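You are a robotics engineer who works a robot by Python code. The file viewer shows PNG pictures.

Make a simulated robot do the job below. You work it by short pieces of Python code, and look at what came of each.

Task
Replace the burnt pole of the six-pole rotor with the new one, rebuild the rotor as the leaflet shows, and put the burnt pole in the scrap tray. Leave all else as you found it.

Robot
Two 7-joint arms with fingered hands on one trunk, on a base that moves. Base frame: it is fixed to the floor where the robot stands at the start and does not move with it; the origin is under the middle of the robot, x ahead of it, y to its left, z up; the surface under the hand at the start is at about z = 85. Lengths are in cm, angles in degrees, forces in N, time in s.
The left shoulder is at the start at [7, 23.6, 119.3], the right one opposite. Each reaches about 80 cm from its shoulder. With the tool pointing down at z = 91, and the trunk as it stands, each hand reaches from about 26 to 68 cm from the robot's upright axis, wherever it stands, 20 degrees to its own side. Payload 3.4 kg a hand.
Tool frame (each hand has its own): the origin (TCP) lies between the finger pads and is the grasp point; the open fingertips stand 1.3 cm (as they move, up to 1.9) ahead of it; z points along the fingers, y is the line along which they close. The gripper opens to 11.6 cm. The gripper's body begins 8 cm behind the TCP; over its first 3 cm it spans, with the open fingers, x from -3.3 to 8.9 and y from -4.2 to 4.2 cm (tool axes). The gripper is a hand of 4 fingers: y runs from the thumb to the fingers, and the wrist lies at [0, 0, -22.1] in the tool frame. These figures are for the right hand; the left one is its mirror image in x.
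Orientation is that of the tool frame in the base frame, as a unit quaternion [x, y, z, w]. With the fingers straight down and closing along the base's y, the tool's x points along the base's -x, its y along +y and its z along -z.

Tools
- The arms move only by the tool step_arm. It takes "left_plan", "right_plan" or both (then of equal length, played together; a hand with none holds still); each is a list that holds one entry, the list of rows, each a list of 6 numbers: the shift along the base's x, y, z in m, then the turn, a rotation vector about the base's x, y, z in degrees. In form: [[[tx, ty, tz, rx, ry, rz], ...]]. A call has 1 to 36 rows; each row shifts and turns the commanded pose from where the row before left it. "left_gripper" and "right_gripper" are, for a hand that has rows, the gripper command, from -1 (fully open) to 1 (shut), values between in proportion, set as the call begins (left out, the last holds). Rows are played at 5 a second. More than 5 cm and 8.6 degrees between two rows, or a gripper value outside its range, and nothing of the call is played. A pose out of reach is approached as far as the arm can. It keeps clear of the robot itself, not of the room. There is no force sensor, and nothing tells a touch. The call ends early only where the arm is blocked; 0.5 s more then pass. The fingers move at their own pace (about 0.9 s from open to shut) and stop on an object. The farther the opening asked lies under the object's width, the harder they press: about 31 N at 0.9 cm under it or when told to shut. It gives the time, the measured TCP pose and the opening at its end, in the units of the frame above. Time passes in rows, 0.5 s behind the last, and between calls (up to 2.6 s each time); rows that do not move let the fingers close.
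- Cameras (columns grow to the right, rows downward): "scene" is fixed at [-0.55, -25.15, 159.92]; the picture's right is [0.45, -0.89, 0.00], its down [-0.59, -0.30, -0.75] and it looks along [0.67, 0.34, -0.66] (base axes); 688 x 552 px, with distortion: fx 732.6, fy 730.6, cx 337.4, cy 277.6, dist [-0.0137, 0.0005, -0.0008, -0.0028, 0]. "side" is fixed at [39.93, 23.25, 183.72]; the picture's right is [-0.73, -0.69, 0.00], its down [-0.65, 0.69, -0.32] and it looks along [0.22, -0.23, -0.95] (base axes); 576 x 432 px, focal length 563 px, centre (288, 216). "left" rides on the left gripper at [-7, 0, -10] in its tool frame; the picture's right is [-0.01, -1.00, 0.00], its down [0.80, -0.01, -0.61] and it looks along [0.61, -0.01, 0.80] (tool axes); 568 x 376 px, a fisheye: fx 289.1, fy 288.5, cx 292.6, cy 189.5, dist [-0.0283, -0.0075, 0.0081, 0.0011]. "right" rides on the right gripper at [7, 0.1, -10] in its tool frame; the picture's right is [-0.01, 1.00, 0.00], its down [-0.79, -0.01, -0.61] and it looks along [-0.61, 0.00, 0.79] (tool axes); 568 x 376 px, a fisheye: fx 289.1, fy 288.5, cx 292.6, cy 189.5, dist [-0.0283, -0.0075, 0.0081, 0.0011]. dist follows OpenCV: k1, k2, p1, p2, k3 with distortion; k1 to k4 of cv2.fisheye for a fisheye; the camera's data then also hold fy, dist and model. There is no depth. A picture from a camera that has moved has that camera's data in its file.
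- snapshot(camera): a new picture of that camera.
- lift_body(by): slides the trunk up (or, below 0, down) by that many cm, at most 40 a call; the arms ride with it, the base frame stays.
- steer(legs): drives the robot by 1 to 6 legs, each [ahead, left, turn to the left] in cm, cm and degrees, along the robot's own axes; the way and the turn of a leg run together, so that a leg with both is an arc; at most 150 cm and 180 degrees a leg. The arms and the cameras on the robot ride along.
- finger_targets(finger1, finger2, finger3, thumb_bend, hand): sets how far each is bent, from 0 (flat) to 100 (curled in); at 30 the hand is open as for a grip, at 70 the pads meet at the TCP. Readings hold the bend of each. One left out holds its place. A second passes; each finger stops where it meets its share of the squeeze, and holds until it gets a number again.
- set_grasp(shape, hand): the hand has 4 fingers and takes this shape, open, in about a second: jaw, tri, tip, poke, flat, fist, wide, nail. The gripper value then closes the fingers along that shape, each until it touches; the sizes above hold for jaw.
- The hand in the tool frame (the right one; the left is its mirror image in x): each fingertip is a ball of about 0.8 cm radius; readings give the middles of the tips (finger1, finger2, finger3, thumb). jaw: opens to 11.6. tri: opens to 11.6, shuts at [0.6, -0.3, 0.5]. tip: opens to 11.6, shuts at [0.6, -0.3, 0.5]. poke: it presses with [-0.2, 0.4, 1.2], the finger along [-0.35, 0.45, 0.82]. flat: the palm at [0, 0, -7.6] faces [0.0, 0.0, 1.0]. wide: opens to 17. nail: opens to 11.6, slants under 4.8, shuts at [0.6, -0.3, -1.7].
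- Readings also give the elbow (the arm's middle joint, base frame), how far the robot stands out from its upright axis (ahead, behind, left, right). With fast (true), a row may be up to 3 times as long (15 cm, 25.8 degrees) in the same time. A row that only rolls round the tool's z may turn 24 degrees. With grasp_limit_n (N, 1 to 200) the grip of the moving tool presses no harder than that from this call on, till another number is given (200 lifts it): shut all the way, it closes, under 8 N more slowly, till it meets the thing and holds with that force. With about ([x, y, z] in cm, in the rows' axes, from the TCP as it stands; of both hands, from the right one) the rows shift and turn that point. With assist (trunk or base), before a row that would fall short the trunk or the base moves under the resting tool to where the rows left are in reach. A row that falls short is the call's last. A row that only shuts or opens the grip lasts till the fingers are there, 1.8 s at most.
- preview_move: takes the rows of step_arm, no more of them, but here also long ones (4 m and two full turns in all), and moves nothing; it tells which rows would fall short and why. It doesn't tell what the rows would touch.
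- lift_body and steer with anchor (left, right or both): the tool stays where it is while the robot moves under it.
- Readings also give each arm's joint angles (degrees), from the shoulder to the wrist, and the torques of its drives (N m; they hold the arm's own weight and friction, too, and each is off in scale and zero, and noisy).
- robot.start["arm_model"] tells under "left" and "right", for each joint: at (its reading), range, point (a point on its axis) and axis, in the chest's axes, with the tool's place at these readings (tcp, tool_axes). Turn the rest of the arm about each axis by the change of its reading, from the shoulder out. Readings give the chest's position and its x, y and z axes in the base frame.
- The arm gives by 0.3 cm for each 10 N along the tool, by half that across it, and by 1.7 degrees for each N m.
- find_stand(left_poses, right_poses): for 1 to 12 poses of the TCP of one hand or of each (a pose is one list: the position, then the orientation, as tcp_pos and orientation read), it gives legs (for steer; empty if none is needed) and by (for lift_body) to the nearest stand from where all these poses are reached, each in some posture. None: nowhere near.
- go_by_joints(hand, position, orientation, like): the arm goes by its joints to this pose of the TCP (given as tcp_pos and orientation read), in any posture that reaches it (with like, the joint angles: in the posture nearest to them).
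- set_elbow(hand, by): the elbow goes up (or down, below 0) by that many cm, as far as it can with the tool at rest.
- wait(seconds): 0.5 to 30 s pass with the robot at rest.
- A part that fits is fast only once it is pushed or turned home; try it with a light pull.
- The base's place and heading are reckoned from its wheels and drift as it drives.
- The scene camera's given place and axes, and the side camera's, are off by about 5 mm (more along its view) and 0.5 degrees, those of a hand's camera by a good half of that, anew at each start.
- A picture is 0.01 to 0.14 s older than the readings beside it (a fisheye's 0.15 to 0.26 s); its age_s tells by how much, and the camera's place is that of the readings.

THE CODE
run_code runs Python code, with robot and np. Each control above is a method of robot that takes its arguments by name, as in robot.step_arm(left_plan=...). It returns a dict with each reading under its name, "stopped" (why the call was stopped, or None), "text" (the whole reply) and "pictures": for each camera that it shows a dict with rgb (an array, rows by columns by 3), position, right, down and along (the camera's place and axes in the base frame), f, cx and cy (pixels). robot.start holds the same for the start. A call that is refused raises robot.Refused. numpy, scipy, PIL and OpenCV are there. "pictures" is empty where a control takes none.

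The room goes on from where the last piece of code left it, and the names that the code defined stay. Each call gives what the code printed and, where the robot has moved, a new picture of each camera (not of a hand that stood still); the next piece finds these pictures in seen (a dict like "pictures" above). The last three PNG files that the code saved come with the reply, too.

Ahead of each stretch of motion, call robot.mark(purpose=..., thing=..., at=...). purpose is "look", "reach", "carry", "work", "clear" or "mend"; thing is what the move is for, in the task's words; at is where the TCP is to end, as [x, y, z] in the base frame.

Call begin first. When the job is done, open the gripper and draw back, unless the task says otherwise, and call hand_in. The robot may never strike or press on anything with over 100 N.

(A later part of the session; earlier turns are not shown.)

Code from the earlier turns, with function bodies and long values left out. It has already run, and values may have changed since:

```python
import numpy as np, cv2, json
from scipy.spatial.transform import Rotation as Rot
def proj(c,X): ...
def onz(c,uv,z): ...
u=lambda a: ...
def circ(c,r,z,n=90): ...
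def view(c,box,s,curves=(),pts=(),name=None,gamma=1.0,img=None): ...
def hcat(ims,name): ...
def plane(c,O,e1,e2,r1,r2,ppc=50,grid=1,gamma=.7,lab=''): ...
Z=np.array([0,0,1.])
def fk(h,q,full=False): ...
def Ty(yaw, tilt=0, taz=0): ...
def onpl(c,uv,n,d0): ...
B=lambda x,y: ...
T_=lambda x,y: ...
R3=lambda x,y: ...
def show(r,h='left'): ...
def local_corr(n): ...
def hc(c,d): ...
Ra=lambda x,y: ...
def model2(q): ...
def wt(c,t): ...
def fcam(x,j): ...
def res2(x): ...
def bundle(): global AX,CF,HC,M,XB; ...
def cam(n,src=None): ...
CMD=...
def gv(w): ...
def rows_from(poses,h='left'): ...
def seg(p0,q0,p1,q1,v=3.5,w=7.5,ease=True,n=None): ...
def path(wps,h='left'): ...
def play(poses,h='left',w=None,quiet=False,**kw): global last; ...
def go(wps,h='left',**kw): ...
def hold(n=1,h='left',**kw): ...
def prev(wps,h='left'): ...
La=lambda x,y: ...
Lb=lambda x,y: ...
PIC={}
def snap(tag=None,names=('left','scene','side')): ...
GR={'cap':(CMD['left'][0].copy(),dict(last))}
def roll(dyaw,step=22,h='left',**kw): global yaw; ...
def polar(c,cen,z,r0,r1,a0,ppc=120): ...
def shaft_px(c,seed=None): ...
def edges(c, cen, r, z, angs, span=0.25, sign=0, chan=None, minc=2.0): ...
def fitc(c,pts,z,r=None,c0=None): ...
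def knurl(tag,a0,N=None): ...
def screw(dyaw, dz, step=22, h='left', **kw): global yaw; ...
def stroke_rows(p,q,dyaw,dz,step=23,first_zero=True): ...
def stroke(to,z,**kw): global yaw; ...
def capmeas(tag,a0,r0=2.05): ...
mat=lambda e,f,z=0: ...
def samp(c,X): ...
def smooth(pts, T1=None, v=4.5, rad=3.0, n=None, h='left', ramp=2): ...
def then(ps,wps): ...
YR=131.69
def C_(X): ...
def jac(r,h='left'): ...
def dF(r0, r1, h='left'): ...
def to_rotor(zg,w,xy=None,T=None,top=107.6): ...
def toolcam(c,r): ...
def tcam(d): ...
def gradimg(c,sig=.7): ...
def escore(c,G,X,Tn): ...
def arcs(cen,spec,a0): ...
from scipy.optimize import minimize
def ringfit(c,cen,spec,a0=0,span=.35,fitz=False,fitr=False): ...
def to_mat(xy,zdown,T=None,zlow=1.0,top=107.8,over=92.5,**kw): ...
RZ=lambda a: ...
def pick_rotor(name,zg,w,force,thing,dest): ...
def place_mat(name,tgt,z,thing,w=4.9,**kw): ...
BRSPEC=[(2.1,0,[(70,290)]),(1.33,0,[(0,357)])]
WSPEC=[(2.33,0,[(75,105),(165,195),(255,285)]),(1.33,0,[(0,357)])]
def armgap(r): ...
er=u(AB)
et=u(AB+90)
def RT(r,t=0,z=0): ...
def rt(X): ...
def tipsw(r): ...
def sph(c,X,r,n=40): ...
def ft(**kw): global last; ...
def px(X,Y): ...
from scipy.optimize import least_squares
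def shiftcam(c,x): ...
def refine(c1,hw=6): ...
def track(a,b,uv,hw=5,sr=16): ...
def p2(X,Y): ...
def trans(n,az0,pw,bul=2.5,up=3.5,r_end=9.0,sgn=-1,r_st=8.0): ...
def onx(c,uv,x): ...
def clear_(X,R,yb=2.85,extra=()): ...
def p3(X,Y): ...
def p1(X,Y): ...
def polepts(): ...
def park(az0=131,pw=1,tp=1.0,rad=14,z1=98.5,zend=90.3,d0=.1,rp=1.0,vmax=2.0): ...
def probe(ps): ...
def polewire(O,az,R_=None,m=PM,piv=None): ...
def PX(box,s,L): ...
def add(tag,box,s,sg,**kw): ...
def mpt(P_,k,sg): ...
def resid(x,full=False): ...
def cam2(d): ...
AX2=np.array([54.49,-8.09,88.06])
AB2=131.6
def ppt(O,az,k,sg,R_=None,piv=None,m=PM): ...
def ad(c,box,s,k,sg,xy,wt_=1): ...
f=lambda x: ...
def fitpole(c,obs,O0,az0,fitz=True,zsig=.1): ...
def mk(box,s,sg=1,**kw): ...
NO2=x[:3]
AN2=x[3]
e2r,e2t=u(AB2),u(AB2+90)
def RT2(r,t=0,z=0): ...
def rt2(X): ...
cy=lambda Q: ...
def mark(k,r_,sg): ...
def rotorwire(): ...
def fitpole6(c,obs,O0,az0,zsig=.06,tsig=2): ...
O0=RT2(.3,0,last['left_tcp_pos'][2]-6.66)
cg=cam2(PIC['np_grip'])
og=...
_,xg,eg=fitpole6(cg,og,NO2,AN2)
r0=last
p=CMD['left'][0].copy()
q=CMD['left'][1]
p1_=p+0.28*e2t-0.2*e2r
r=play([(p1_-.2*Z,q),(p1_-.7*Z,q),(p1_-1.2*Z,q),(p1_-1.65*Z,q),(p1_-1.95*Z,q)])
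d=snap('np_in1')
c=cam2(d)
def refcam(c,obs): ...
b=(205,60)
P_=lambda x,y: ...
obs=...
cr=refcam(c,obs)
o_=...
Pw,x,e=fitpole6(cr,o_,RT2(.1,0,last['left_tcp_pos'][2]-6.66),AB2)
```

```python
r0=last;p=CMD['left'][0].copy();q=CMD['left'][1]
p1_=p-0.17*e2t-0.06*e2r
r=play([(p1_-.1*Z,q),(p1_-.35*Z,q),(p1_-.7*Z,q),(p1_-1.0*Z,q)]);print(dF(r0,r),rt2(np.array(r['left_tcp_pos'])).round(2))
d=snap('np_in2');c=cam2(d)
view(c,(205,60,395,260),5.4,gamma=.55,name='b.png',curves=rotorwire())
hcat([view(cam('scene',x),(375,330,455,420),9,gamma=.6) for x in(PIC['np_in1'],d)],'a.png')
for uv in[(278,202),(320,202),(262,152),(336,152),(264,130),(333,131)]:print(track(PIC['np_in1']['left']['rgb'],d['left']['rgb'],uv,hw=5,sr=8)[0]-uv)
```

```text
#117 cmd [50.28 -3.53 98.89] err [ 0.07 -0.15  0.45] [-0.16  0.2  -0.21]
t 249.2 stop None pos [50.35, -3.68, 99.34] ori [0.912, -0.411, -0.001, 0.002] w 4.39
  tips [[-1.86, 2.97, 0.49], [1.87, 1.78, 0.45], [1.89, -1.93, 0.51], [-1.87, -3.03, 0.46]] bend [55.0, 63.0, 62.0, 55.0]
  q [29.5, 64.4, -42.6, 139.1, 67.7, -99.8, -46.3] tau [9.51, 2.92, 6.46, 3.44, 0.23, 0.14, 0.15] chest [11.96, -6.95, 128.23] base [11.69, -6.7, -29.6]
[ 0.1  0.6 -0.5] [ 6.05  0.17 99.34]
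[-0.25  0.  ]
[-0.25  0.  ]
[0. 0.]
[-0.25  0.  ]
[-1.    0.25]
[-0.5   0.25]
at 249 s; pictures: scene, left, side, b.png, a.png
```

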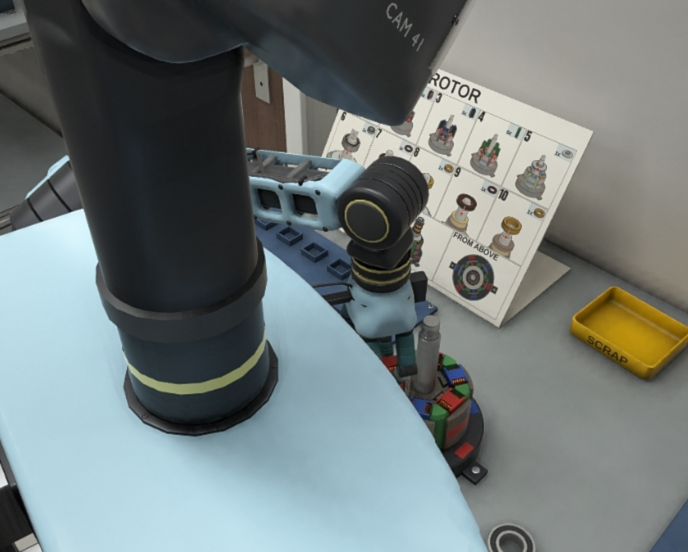

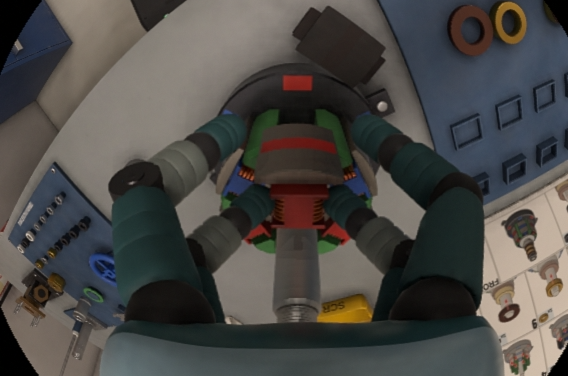

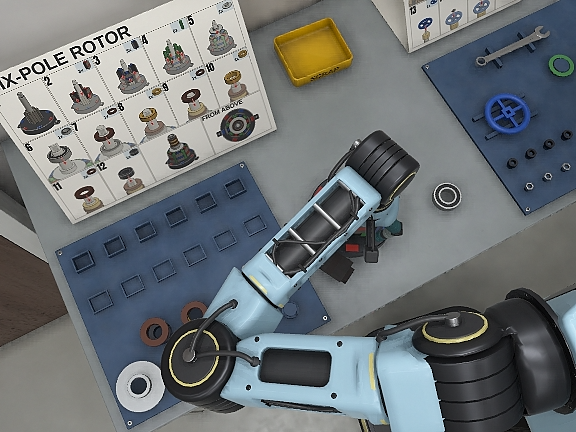

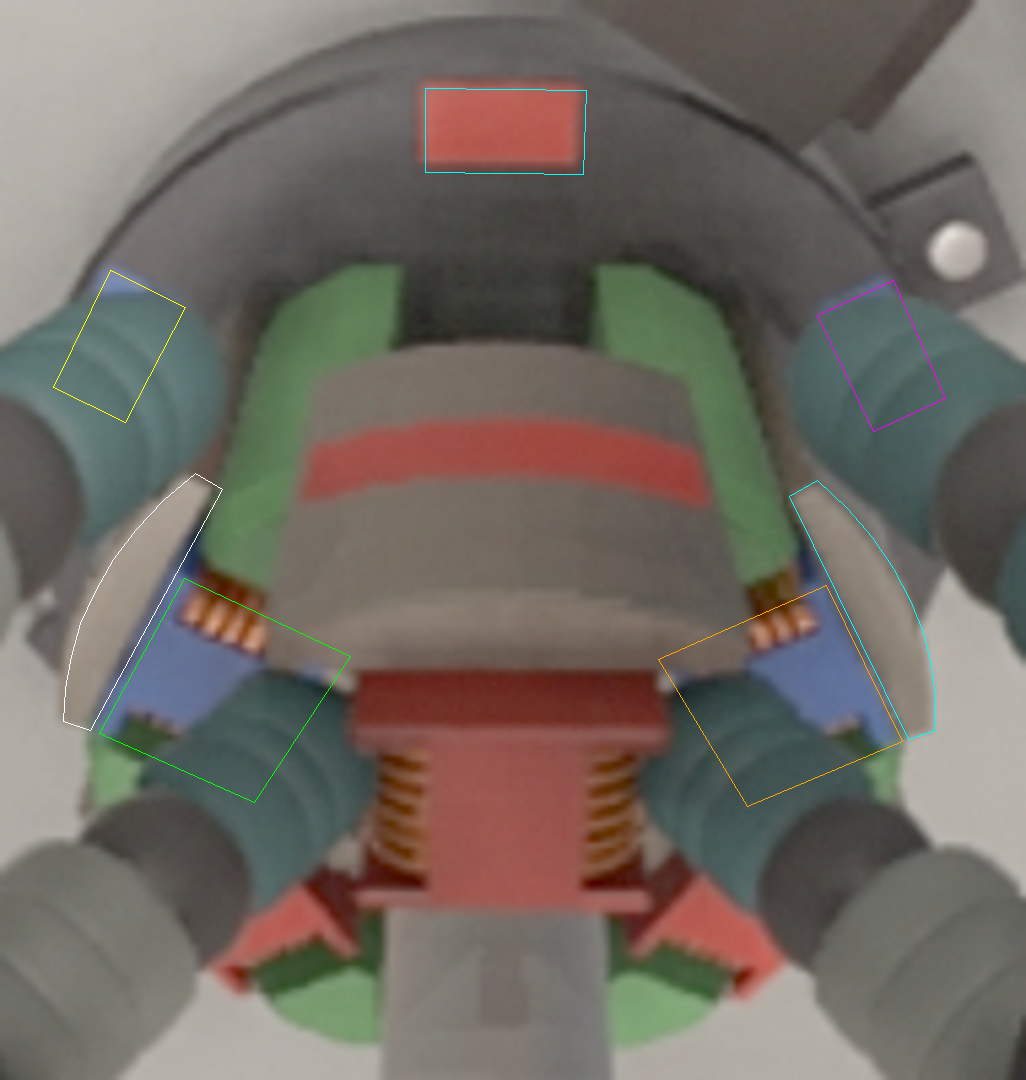

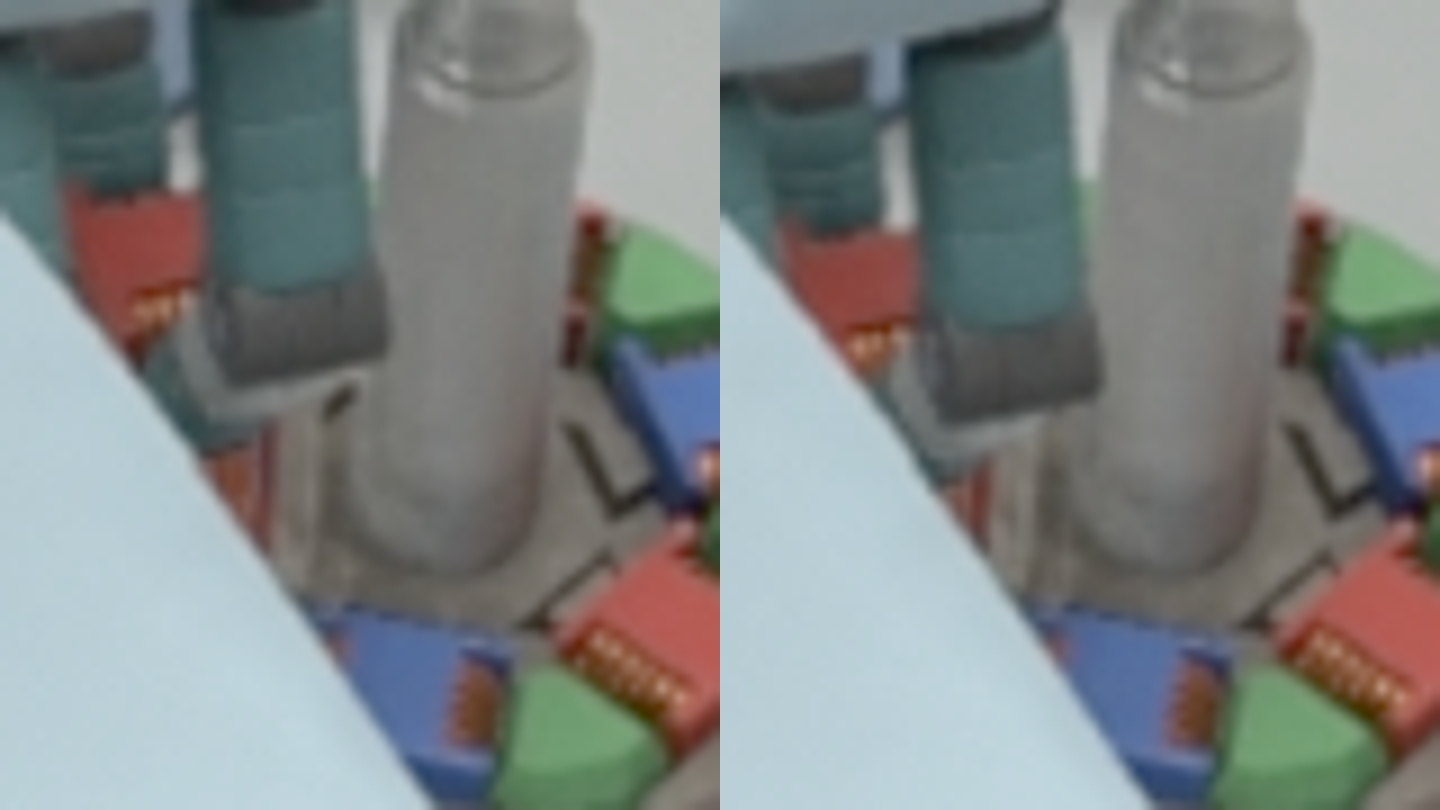

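```python
robot.mark(purpose='work',thing='new pole',at=list(RT2(6.05,0.1,96.6).round(1)))
r0=last
r=go([(CMD['left'][0]-2.72*Z,None,dict(v=.7,ease=True))]);print(dF(r0,r),rt2(np.array(r['left_tcp_pos'])).round(2))
d=snap('np_in3');c=cam2(d)
view(c,(205,70,395,270),5.4,gamma=.55,name='b.png',curves=rotorwire())
view(cam('scene',d),(365,290,485,430),7,gamma=.6,name='a.png')
for uv in[(278,202),(320,202),(262,152),(336,152),(264,130),(333,131)]:print(track(PIC['np_in1']['left']['rgb'],d['left']['rgb'],uv,hw=5,sr=8)[0]-uv)
```

```text
#118 cmd [50.28 -3.53 96.17] err [ 0.06 -0.16  0.44] [-0.16  0.2  -0.21]
t 250.5 stop None pos [50.34, -3.69, 96.61] ori [0.912, -0.411, -0.001, 0.002] w 4.39
  tips [[-1.86, 2.97, 0.49], [1.87, 1.78, 0.45], [1.89, -1.93, 0.51], [-1.87, -3.03, 0.46]] bend [55.0, 63.0, 62.0, 55.0]
  q [26.7, 64.0, -45.5, 137.1, 62.8, -96.2, -47.5] tau [9.18, 3.28, 6.73, 4.3, 0.23, 0.26, 0.18] chest [11.96, -6.95, 128.23] base [11.69, -6.7, -29.6]
[-0.3 -0.2  0.8] [ 6.05  0.18 96.61]
[0. 0.]
[-0.25  0.  ]
[ 0.25 -0.25]
[0. 0.]
[-0.5  1. ]
[0.75 4.75]
at 251 s; pictures: scene, left, side, b.png, a.png
```

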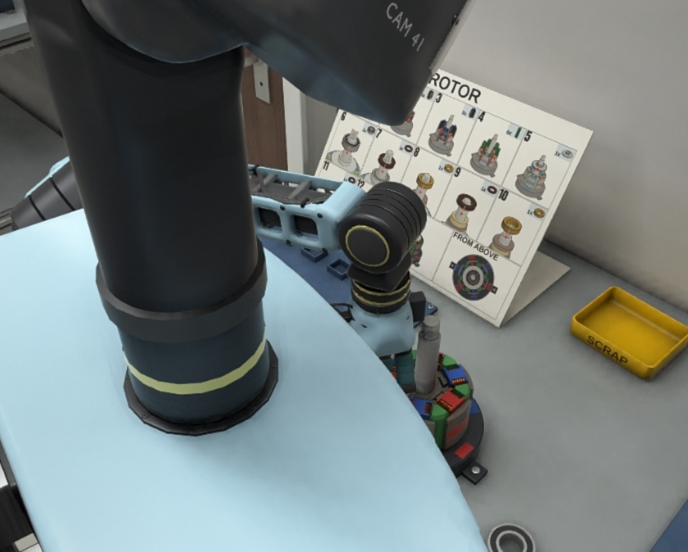

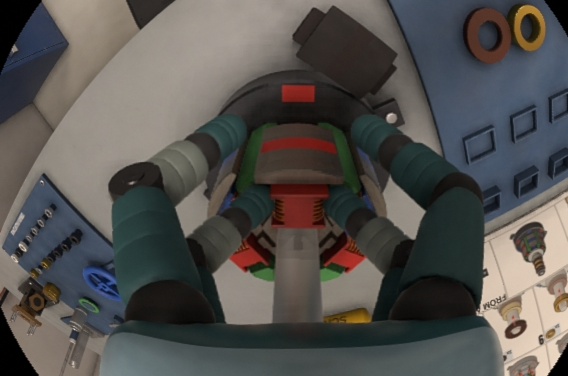

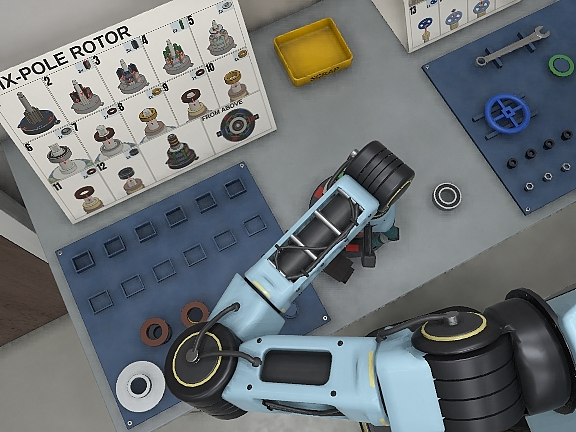

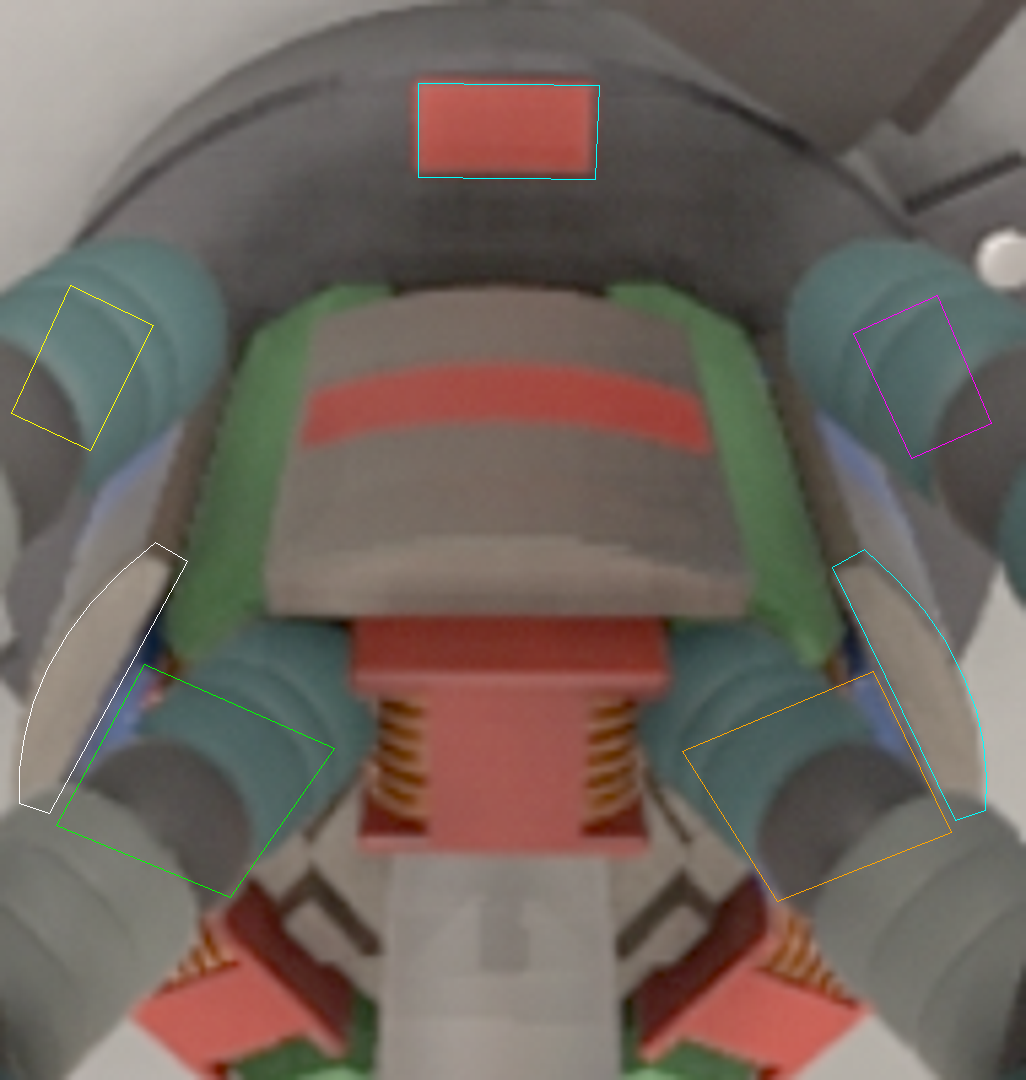

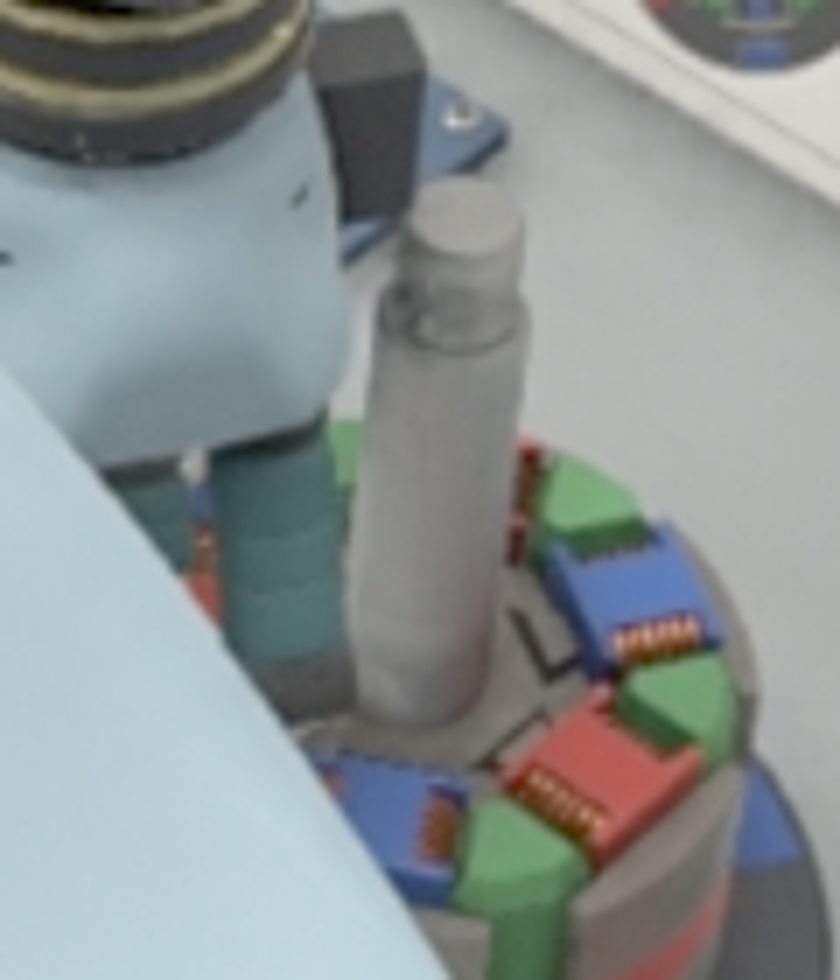

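```python
robot.mark(purpose='clear',thing='new pole',at=list(RT2(6.05,0.1,96.6).round(1)))
r0=last
r=hold(1,w=3.4);print(dF(r0,r))
d=snap('np_rel');c=cam2(d)
w0=polewire(AX2,AB2)
hcat([view(c,(215,80,385,270),4.7,gamma=.55,curves=rotorwire()[:1]+[w0[1],w0[3]]),view(c,(215,80,385,270),4.7,gamma=.55)],'b.png')
view(cam('scene',d),(365,320,485,430),7,gamma=.6,name='a.png')
```

```text
#119 cmd [50.28 -3.53 96.17] err [ 0.03 -0.17  0.49] [-0.12  0.3  -0.21]
t 251.3 stop None pos [50.31, -3.7, 96.66] ori [0.912, -0.411, -0.002, 0.002] w 3.43
  tips [[-1.91, 2.62, 0.53], [1.87, 2.56, 0.5], [1.87, -2.56, 0.47], [-1.87, -2.48, 0.52]] bend [58.0, 57.0, 58.0, 59.0]
  q [26.7, 64.0, -45.4, 137.1, 62.9, -96.2, -47.5] tau [8.19, 3.45, 5.8, 3.56, 0.38, 0.05, 0.12] chest [11.91, -6.96, 128.23] base [11.69, -6.7, -29.6]
[-0.5  0.9 -3.3]
at 251 s; pictures: scene, left, side, b.png, a.png
```

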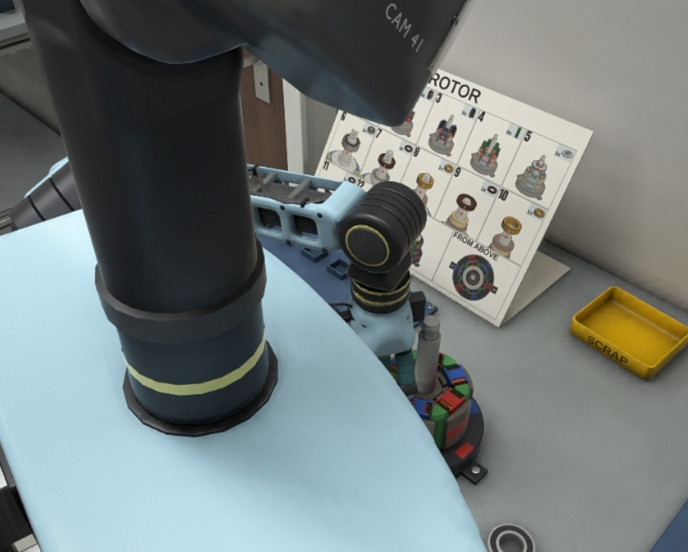

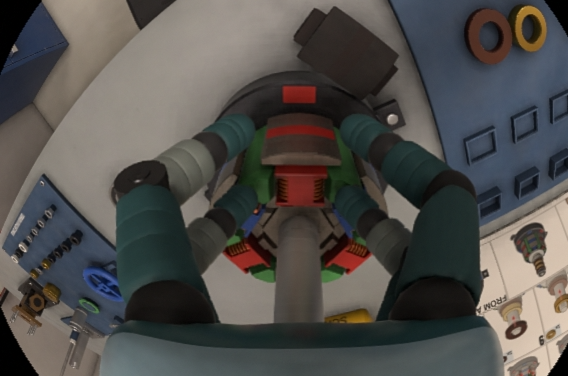

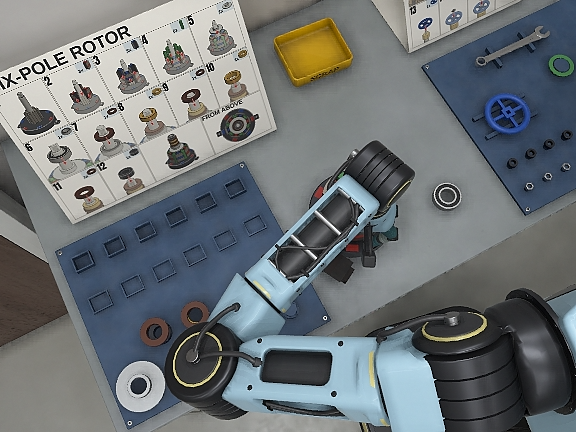

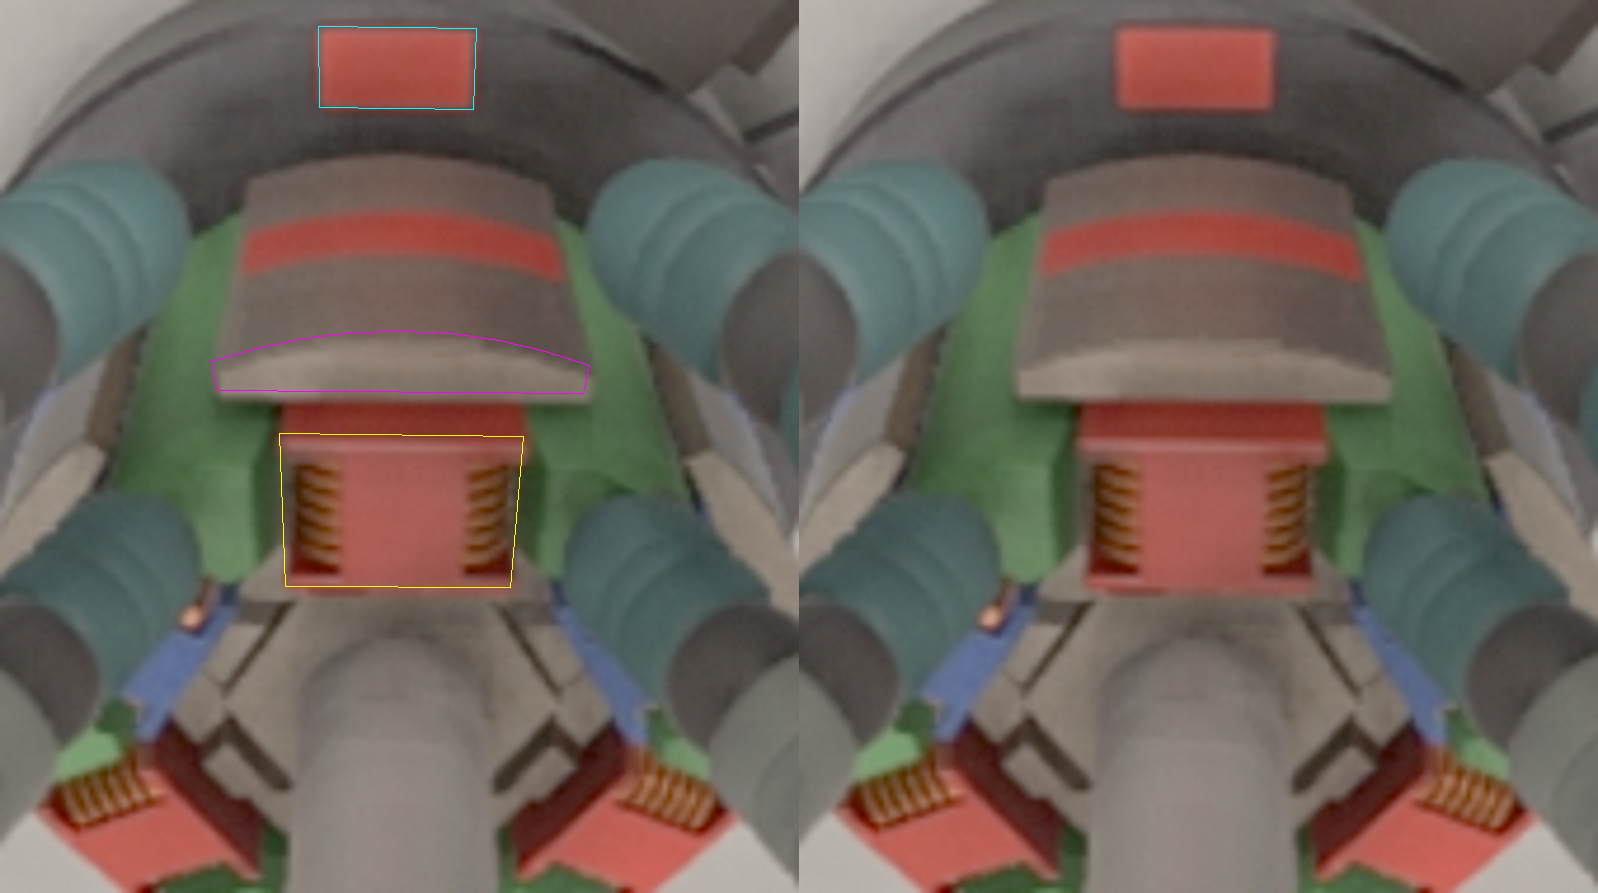

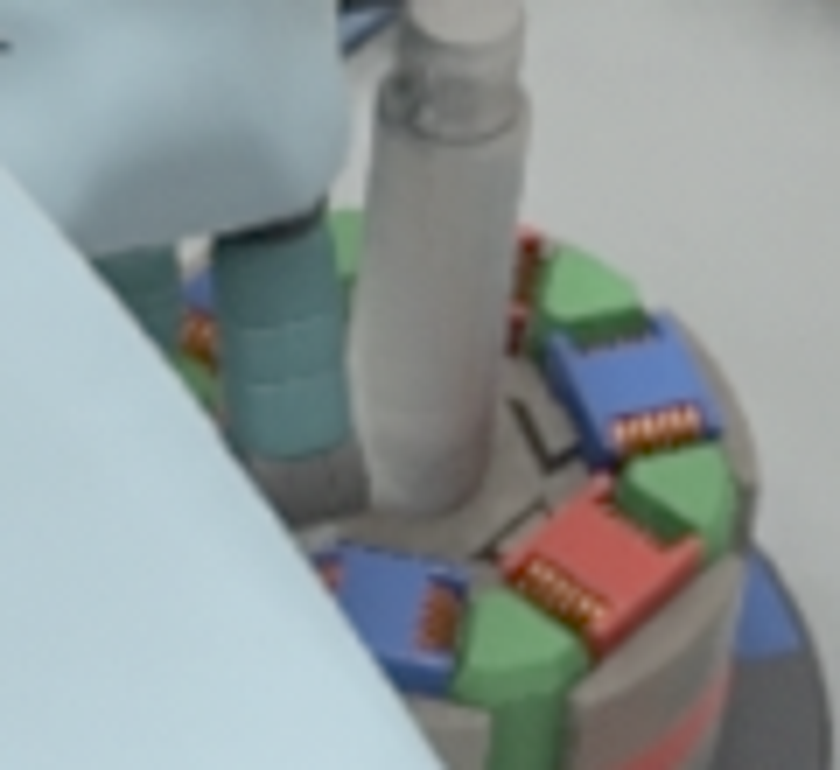

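```python
def segs(poly,step=.2):
    X=[];T=[]
    for a,b in zip(poly[:-1],poly[1:]):
        L=np.linalg.norm(b-a);n=max(1,int(L/step))
        for s in(np.arange(n)+.5)/n:X.append(a+(b-a)*s);T.append((b-a)/L)
    return np.array(X),np.array(T)
RX=[];RTn=[]
for k in range(6):
    for poly in(np.array([mark(k,6.1,1),mark(k,7.37,1),mark(k,7.37,-1),mark(k,6.1,-1),mark(k,6.1,1)]),polewire(AX2,AB2+60*k)[3]):
        a,b=segs(poly);RX.append(a);RTn.append(b)
RX=np.vstack(RX);RTn=np.vstack(RTn)
def rotorfit(c,G=None,span=.4):
    G=G or gradimg(c)
    # only features on the camera's side can be seen
    v=(np.array(c['position'])-AX2)*[1,1,0];v/=np.linalg.norm(v);m=((RX-AX2)@v)>-1.0;X=RX[m];T=RTn[m]
    f=lambda x:-escore(c,G,X+[x[0],x[1],0],T).mean()
    gr=np.arange(-span,span+.01,.05);b=min((f((x,y)),x,y) for x in gr for y in gr)
    s=minimize(f,b[1:],method='Nelder-Mead',options=dict(initial_simplex=np.array(b[1:])+[[0,0],[.03,0],[0,.03]],xatol=2e-3,fatol=1e-5))
    return AX2*[1,1,0]+[s.x[0],s.x[1],0]
def hyaw(c): d=-np.array(c['along']);return np.degrees(np.arctan2(d[1],d[0]))
for t in['b3_pre','s2_pre','b2_pre','s1_pre','b1_pre','be_pre','be_up','pl_pre','pl_over','np_rel','np_in1']:
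    c=cam2(PIC[t]);print(t,rotorfit(c).round(2),np.round(c['position'],2),round(hyaw(c)))
# rings on the shaft: fit centre and radii for several heights, to get the true top heights
for t,spec,z0 in[('b3_pre',WSPEC,103.2),('s2_pre',BRSPEC,102.4),('b2_pre',WSPEC,101.2),('s1_pre',BRSPEC,100.4),('b1_pre',WSPEC,99.2),('be_pre',[(2.5,0,[(-30,30),(75,105),(255,285)])],98.4),('pl_pre',[(3.98,0,[(-40,40)])],95.45)]:
    c=cam2(PIC[t]);ax=rotorfit(c);a0=hyaw(c)
    sp=[(spec[0][0]-.04,0,[(-25,25),(75,105),(255,285)] if t!='pl_pre' else [(-45,45),(80,100),(260,280)])]
    cc,rr=ringfit(c,ax+z0*Z,sp,a0,fitr=True);dd=(cc-ax)*[1,1,0]
    print(t,'toward cam %.2f side %.2f'%(dd@u(a0),dd@u(a0+90)),rr,'z true ~ %.2f'%(z0-(dd@u(a0))*(c['position'][2]-z0)/7))
```

```text
b3_pre [54.35 -8.01  0.  ] [ 49.71  -3.13 113.56] 132
s2_pre [54.49 -7.84  0.  ] [ 49.86  -3.15 112.91] 132
b2_pre [54.46 -7.95  0.  ] [ 49.76  -3.07 111.56] 132
s1_pre [54.48 -8.11  0.  ] [ 49.78  -3.17 111.  ] 132
b1_pre [54.45 -8.09  0.  ] [ 49.79  -3.17 109.92] 132
be_pre [54.49 -8.09  0.  ] [ 49.87  -3.18 108.59] 132
be_up [54.53 -8.18  0.  ] [ 49.98  -3.24 109.64] 132
pl_pre [54.56 -8.03  0.  ] [ 49.9   -3.14 107.27] 132
pl_over [54.5  -8.09  0.  ] [ 49.88  -3.08 111.35] 132
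np_rel [54.54 -8.17  0.  ] [ 45.64   1.37 106.92] 131
np_in1 [54.49 -7.96  0.  ] [ 45.54   1.46 110.5 ] 132
b3_pre toward cam 0.11 side 0.02 [np.float64(2.307)] z true ~ 103.04
s2_pre toward cam -0.03 side -0.01 [np.float64(2.032)] z true ~ 102.45
b2_pre toward cam 0.19 side 0.03 [np.float64(2.277)] z true ~ 100.92
s1_pre toward cam 0.10 side 0.01 [np.float64(2.046)] z true ~ 100.26
b1_pre toward cam 0.44 side 0.02 [np.float64(2.312)] z true ~ 98.53
be_pre toward cam -0.13 side -0.02 [np.float64(2.445)] z true ~ 98.59
pl_pre toward cam 0.03 side -0.03 [np.float64(3.915)] z true ~ 95.40
at 251 s; pictures: none, as the robot has not moved
```

```python
c=cam2(PIC['pl_rel']);a0=hyaw(c)
cc,rr=ringfit(c,np.array([59.7,38.3,87.4]),[(1.8,0,[(0,357)]),(1.25,0,[(0,357)])],a0,fitr=True);print('plate',cc.round(2),rr)
cs=cam('side',PIC['np_rel']);cc2,rr=ringfit(cs,np.array([59.7,38.3,86.3]),[(3.95,0,[(0,357)])],0,fitr=True);print(cc2.round(2),rr)
PLATE=cc*[1,1,0]
OFF=np.array([0.05,-0.05,0.45])
TQ=Ty(YR)
p=CMD['left'][0]
tg=C_(PLATE+88.2*Z)
ps=smooth([p+[.2,.8,2.2],np.array([54.5,4.5,98.5]),np.array([58.3,22,95.5]),tg+4*Z,tg+1.0*Z],TQ,rad=[1.2,4,6,3])
ps=then(ps,[(tg,None,dict(n=2,ease=False))])
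print([float(min(clear_(X,Q.as_matrix(),2.55)[k] for k in('shaft','body'))) for X,Q in ps])
t=robot.preview_move(left_plan=[rows_from(ps,'left')])['text'];print(t);assert t.startswith('every')
robot.mark(purpose='reach',thing='end plate',at=list((PLATE+88.2*Z).round(1)))
r=play(ps,w=3.4)
d=snap('pl2_pre');c=cam2(d)
cc=ringfit(c,PLATE+87.4*Z,[(1.8,0,[(0,357)]),(1.25,0,[(0,357)])],hyaw(c));print(cc.round(2),r['left_tcp_pos'])
view(c,(205,55,395,235),5,gamma=.6,name='a.png',curves=[circ(cc,1.8,87.4),circ(cc,1.25,87.4),circ(cc,3.93,86.3)])
hcat([plane(cam('side',x),RT(0,0,94.6),et,-er,(-7,7),(-7,7),ppc=55,gamma=.7) for x in(PIC['now0'],d)],'b.png')
view(cam('scene',d),(375,320,485,450),7,gamma=.7,name='c.png')
```

```text
plate [59.97 38.23 87.4 ] [np.float64(1.895), np.float64(1.313)]
[59.56 38.29 86.3 ] [np.float64(4.042)]
[0.9, 1.8, 3.0, 6.2, 9.4, 13.0, 16.6, 20.4, 24.4, 28.4, 32.5, 34.4, 34.6, 34.6, 34.6]
every row is in reach
left fingertips at the last pose, as now bent (base frame): [[56.8, 37.9, 87.7], [59.3, 35.1, 87.7], [63.2, 38.5, 87.6], [60.6, 41.3, 87.7]]
#120 cmd [59.92 38.28 87.75] err [ 0.09 -0.06  0.29] [-0.32  0.4  -0.1 ]
t 254.7 stop None pos [60.01, 38.22, 88.04] ori [0.912, -0.41, -0.002, 0.004] w 3.36
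  tips [[-1.85, 2.55, 0.52], [1.89, 2.48, 0.5], [1.88, -2.5, 0.47], [-1.87, -2.48, 0.52]] bend [58.0, 58.0, 58.0, 59.0]
  q [29.3, 108.6, -86.2, 89.4, 118.1, -38.1, -141.3] tau [1.96, 7.86, 4.6, -1.46, 0.19, 0.16, 0.15] chest [11.91, -6.79, 128.13] base [11.69, -6.7, -29.6]
[59.71 38.4  87.4 ] [60.01, 38.22, 88.04]
at 255 s; pictures: scene, left, side, a.png, b.png, c.png
```

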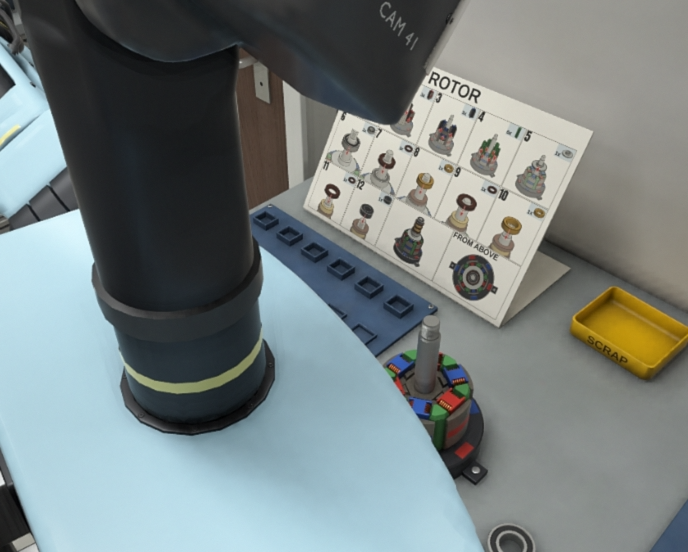

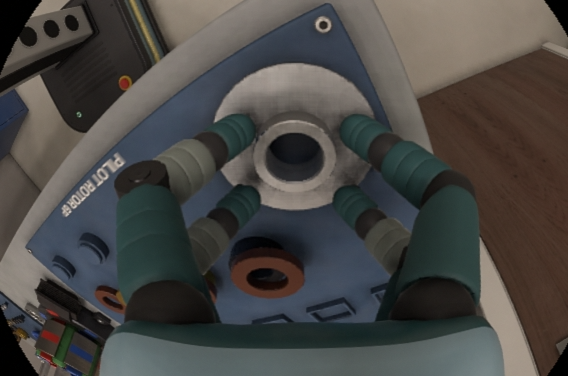

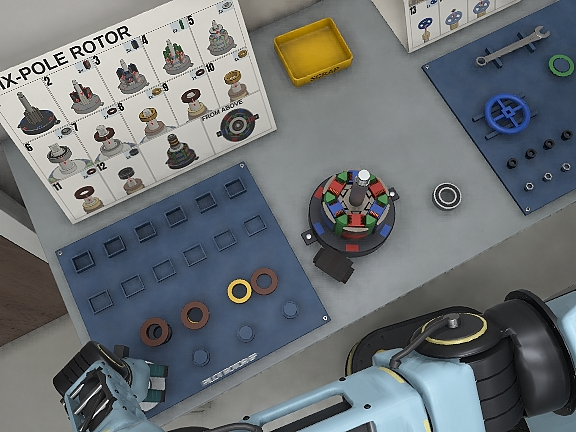

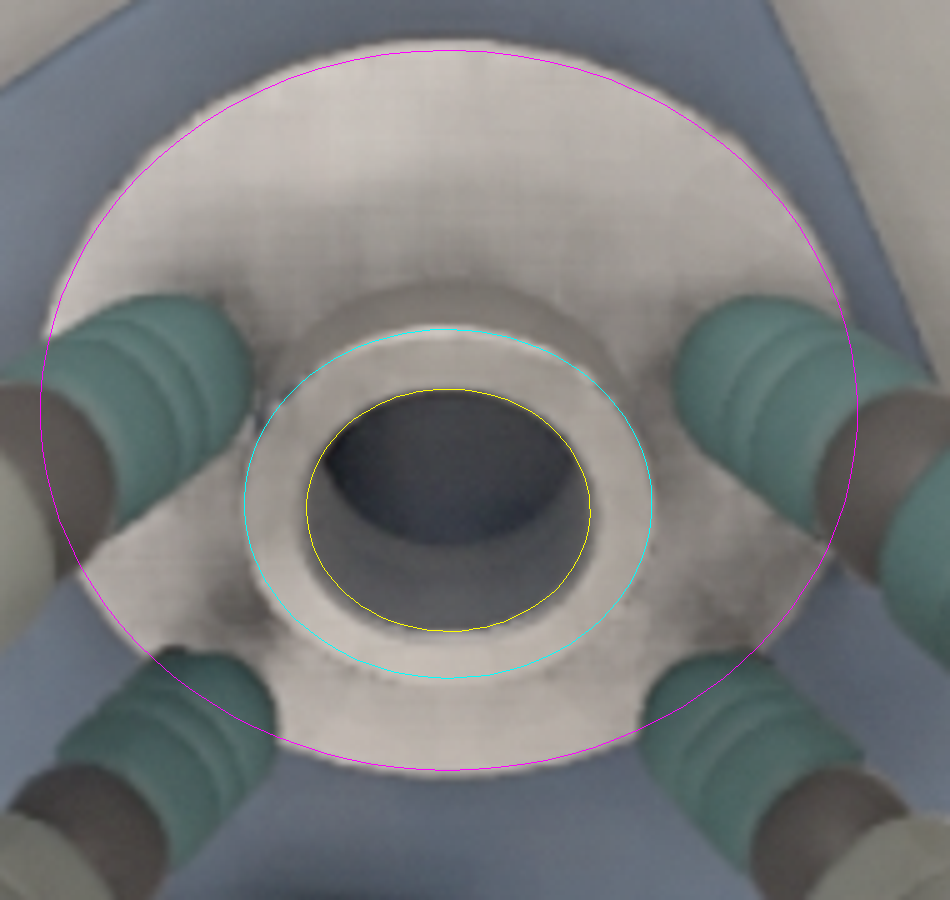

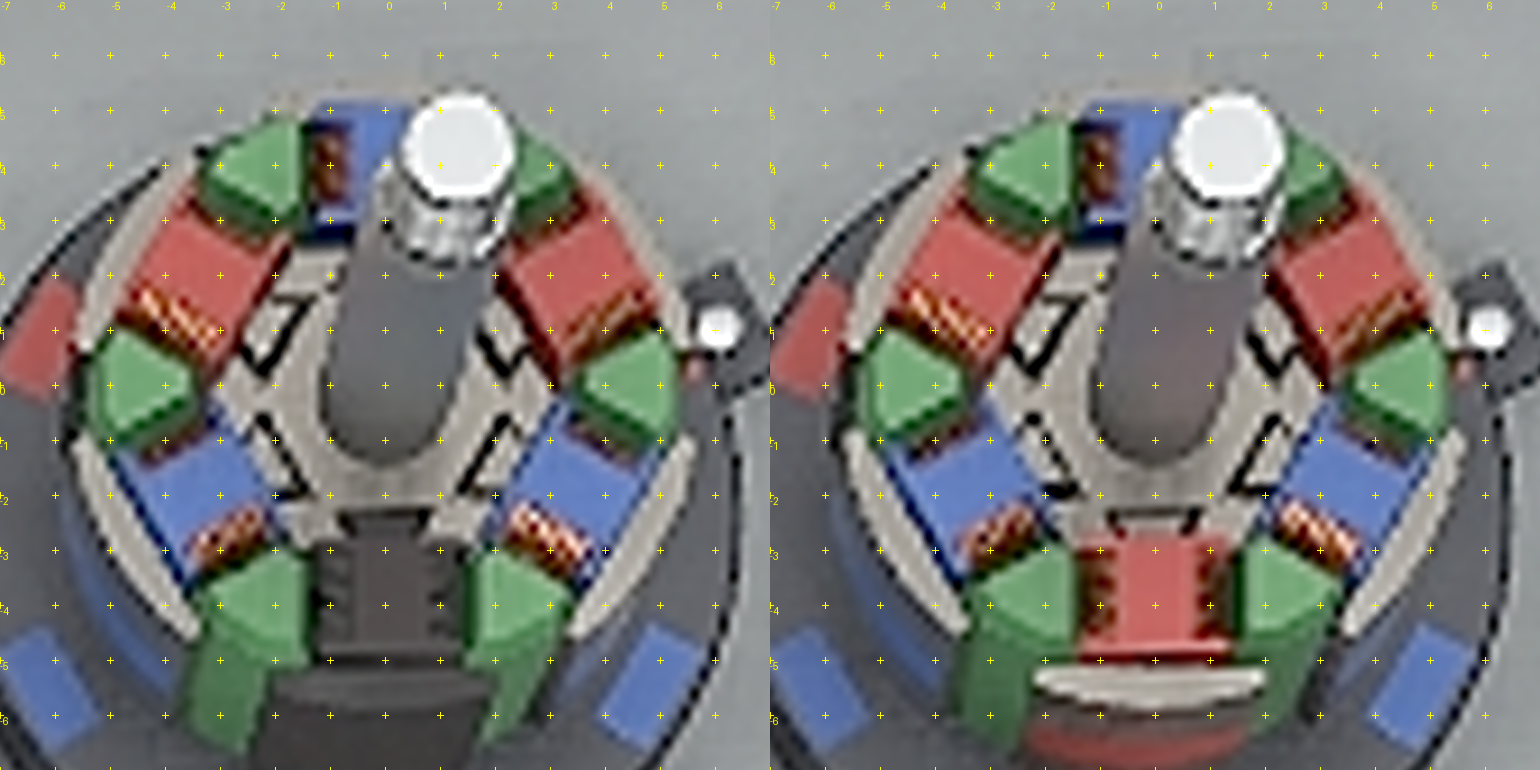

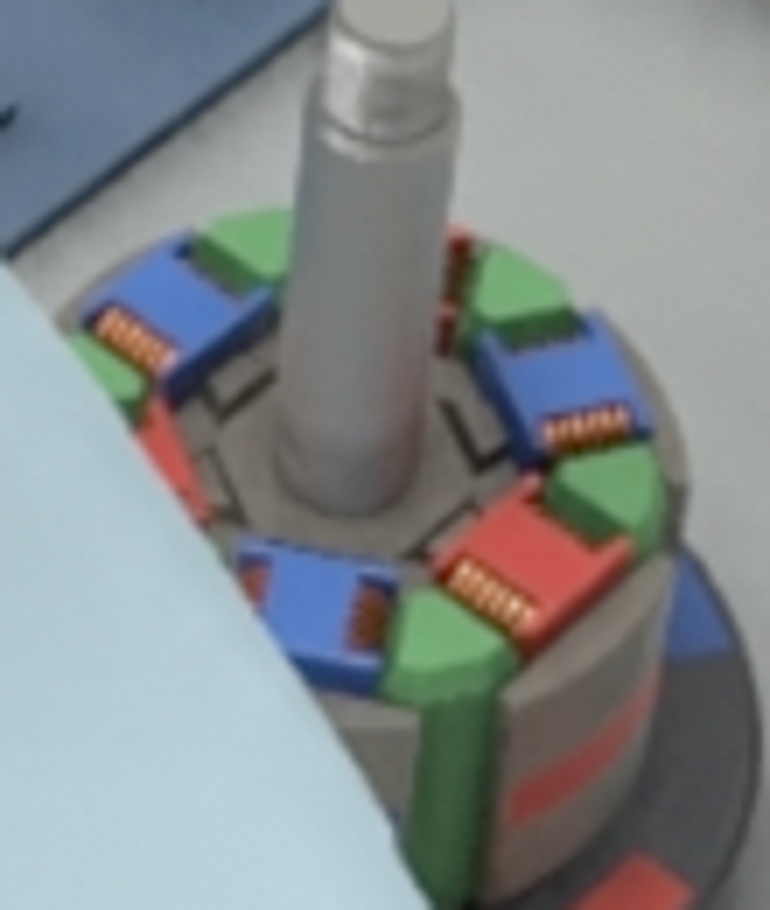

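```python
def tipcen(r):
    T=np.array(r['left_fingertips'])[:,:2]*[1,1];T[:,0]=np.sign(T[:,0])*1.9
    s=least_squares(lambda x:np.linalg.norm(T-x[:2],axis=1)-x[2],[0,0,2.6]);return s.x
def toolxy(r,X):
    R=Rot.from_quat(r['left_orientation']).as_matrix();return R.T@(np.array(X)-r['left_tcp_pos'])
r=go([(CMD['left'][0]+[-.33,.22,.12],None,dict(n=1,ease=False))],**{})
r=hold(1,w=0,grasp_limit_n=14);GR['pl2']=(CMD['left'][0].copy(),dict(last));print(tipcen(r).round(2))
d0=snap('pl2_grip',('left',))
robot.mark(purpose='carry',thing='end plate',at=[54.5,-8.1,97.3])
r0=last;r=go([(CMD['left'][0]+1.5*Z,None,dict(n=2,ease=False))]);print(dF(r0,r),tipcen(r).round(2))
d=snap('pl2_up',('left',))
hcat([view(cam2(x),(205,55,395,235),4.2,gamma=.6) for x in(d0,d)],'a.png')
```

```text
#121 cmd [59.59 38.5  87.87] err [ 0.05 -0.13  0.39] [-0.32  0.4  -0.1 ]
t 255.4 stop None pos [59.64, 38.37, 88.26] ori [0.912, -0.41, -0.002, 0.004] w 3.36
  tips [[-1.85, 2.55, 0.52], [1.89, 2.48, 0.5], [1.88, -2.5, 0.47], [-1.87, -2.48, 0.52]] bend [58.0, 58.0, 58.0, 59.0]
  q [29.3, 109.1, -86.7, 89.9, 118.5, -37.7, -141.7] tau [3.05, 8.9, 4.15, -1.98, 0.43, -0.04, 0.08] chest [11.89, -6.79, 128.13] base [11.69, -6.7, -29.6]
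#122 cmd [59.59 38.5  87.87] err [ 0.01 -0.03  0.51] [-0.12  0.3  -0.1 ]
t 257.1 stop None pos [59.6, 38.47, 88.38] ori [0.912, -0.41, -0.002, 0.002] w 1.44
  tips [[-1.98, 1.17, 0.34], [1.88, 1.34, 0.3], [1.85, -1.21, 0.28], [-1.98, -1.02, 0.25]] bend [68.0, 67.0, 68.0, 67.0]
  q [29.4, 109.4, -86.5, 90.0, 118.5, -37.9, -141.8] tau [2.46, 7.21, 2.97, -1.45, 0.54, 0.32, 0.03] chest [11.82, -6.73, 128.17] base [11.69, -6.7, -29.6]
[0.06 0.07 2.24]
#123 cmd [59.59 38.5  89.37] err [0.17 0.01 0.4 ] [-0.22  0.35 -0.1 ]
t 258.1 stop None pos [59.76, 38.51, 89.77] ori [0.912, -0.41, -0.002, 0.003] w 1.33
  tips [[-1.98, 1.17, 0.34], [1.88, 1.34, 0.3], [1.85, -1.21, 0.28], [-1.92, -0.96, 0.39]] bend [68.0, 67.0, 68.0, 67.0]
  q [29.7, 111.4, -85.6, 91.6, 118.3, -39.3, -141.5] tau [3.16, 8.25, 5.26, -1.81, 0.32, 0.04, 0.07] chest [11.92, -6.7, 128.23] base [11.69, -6.7, -29.6]
[-0.4 -1.4  6.5] [0.06 0.08 2.23]
at 258 s; pictures: scene, left, side, a.png
```

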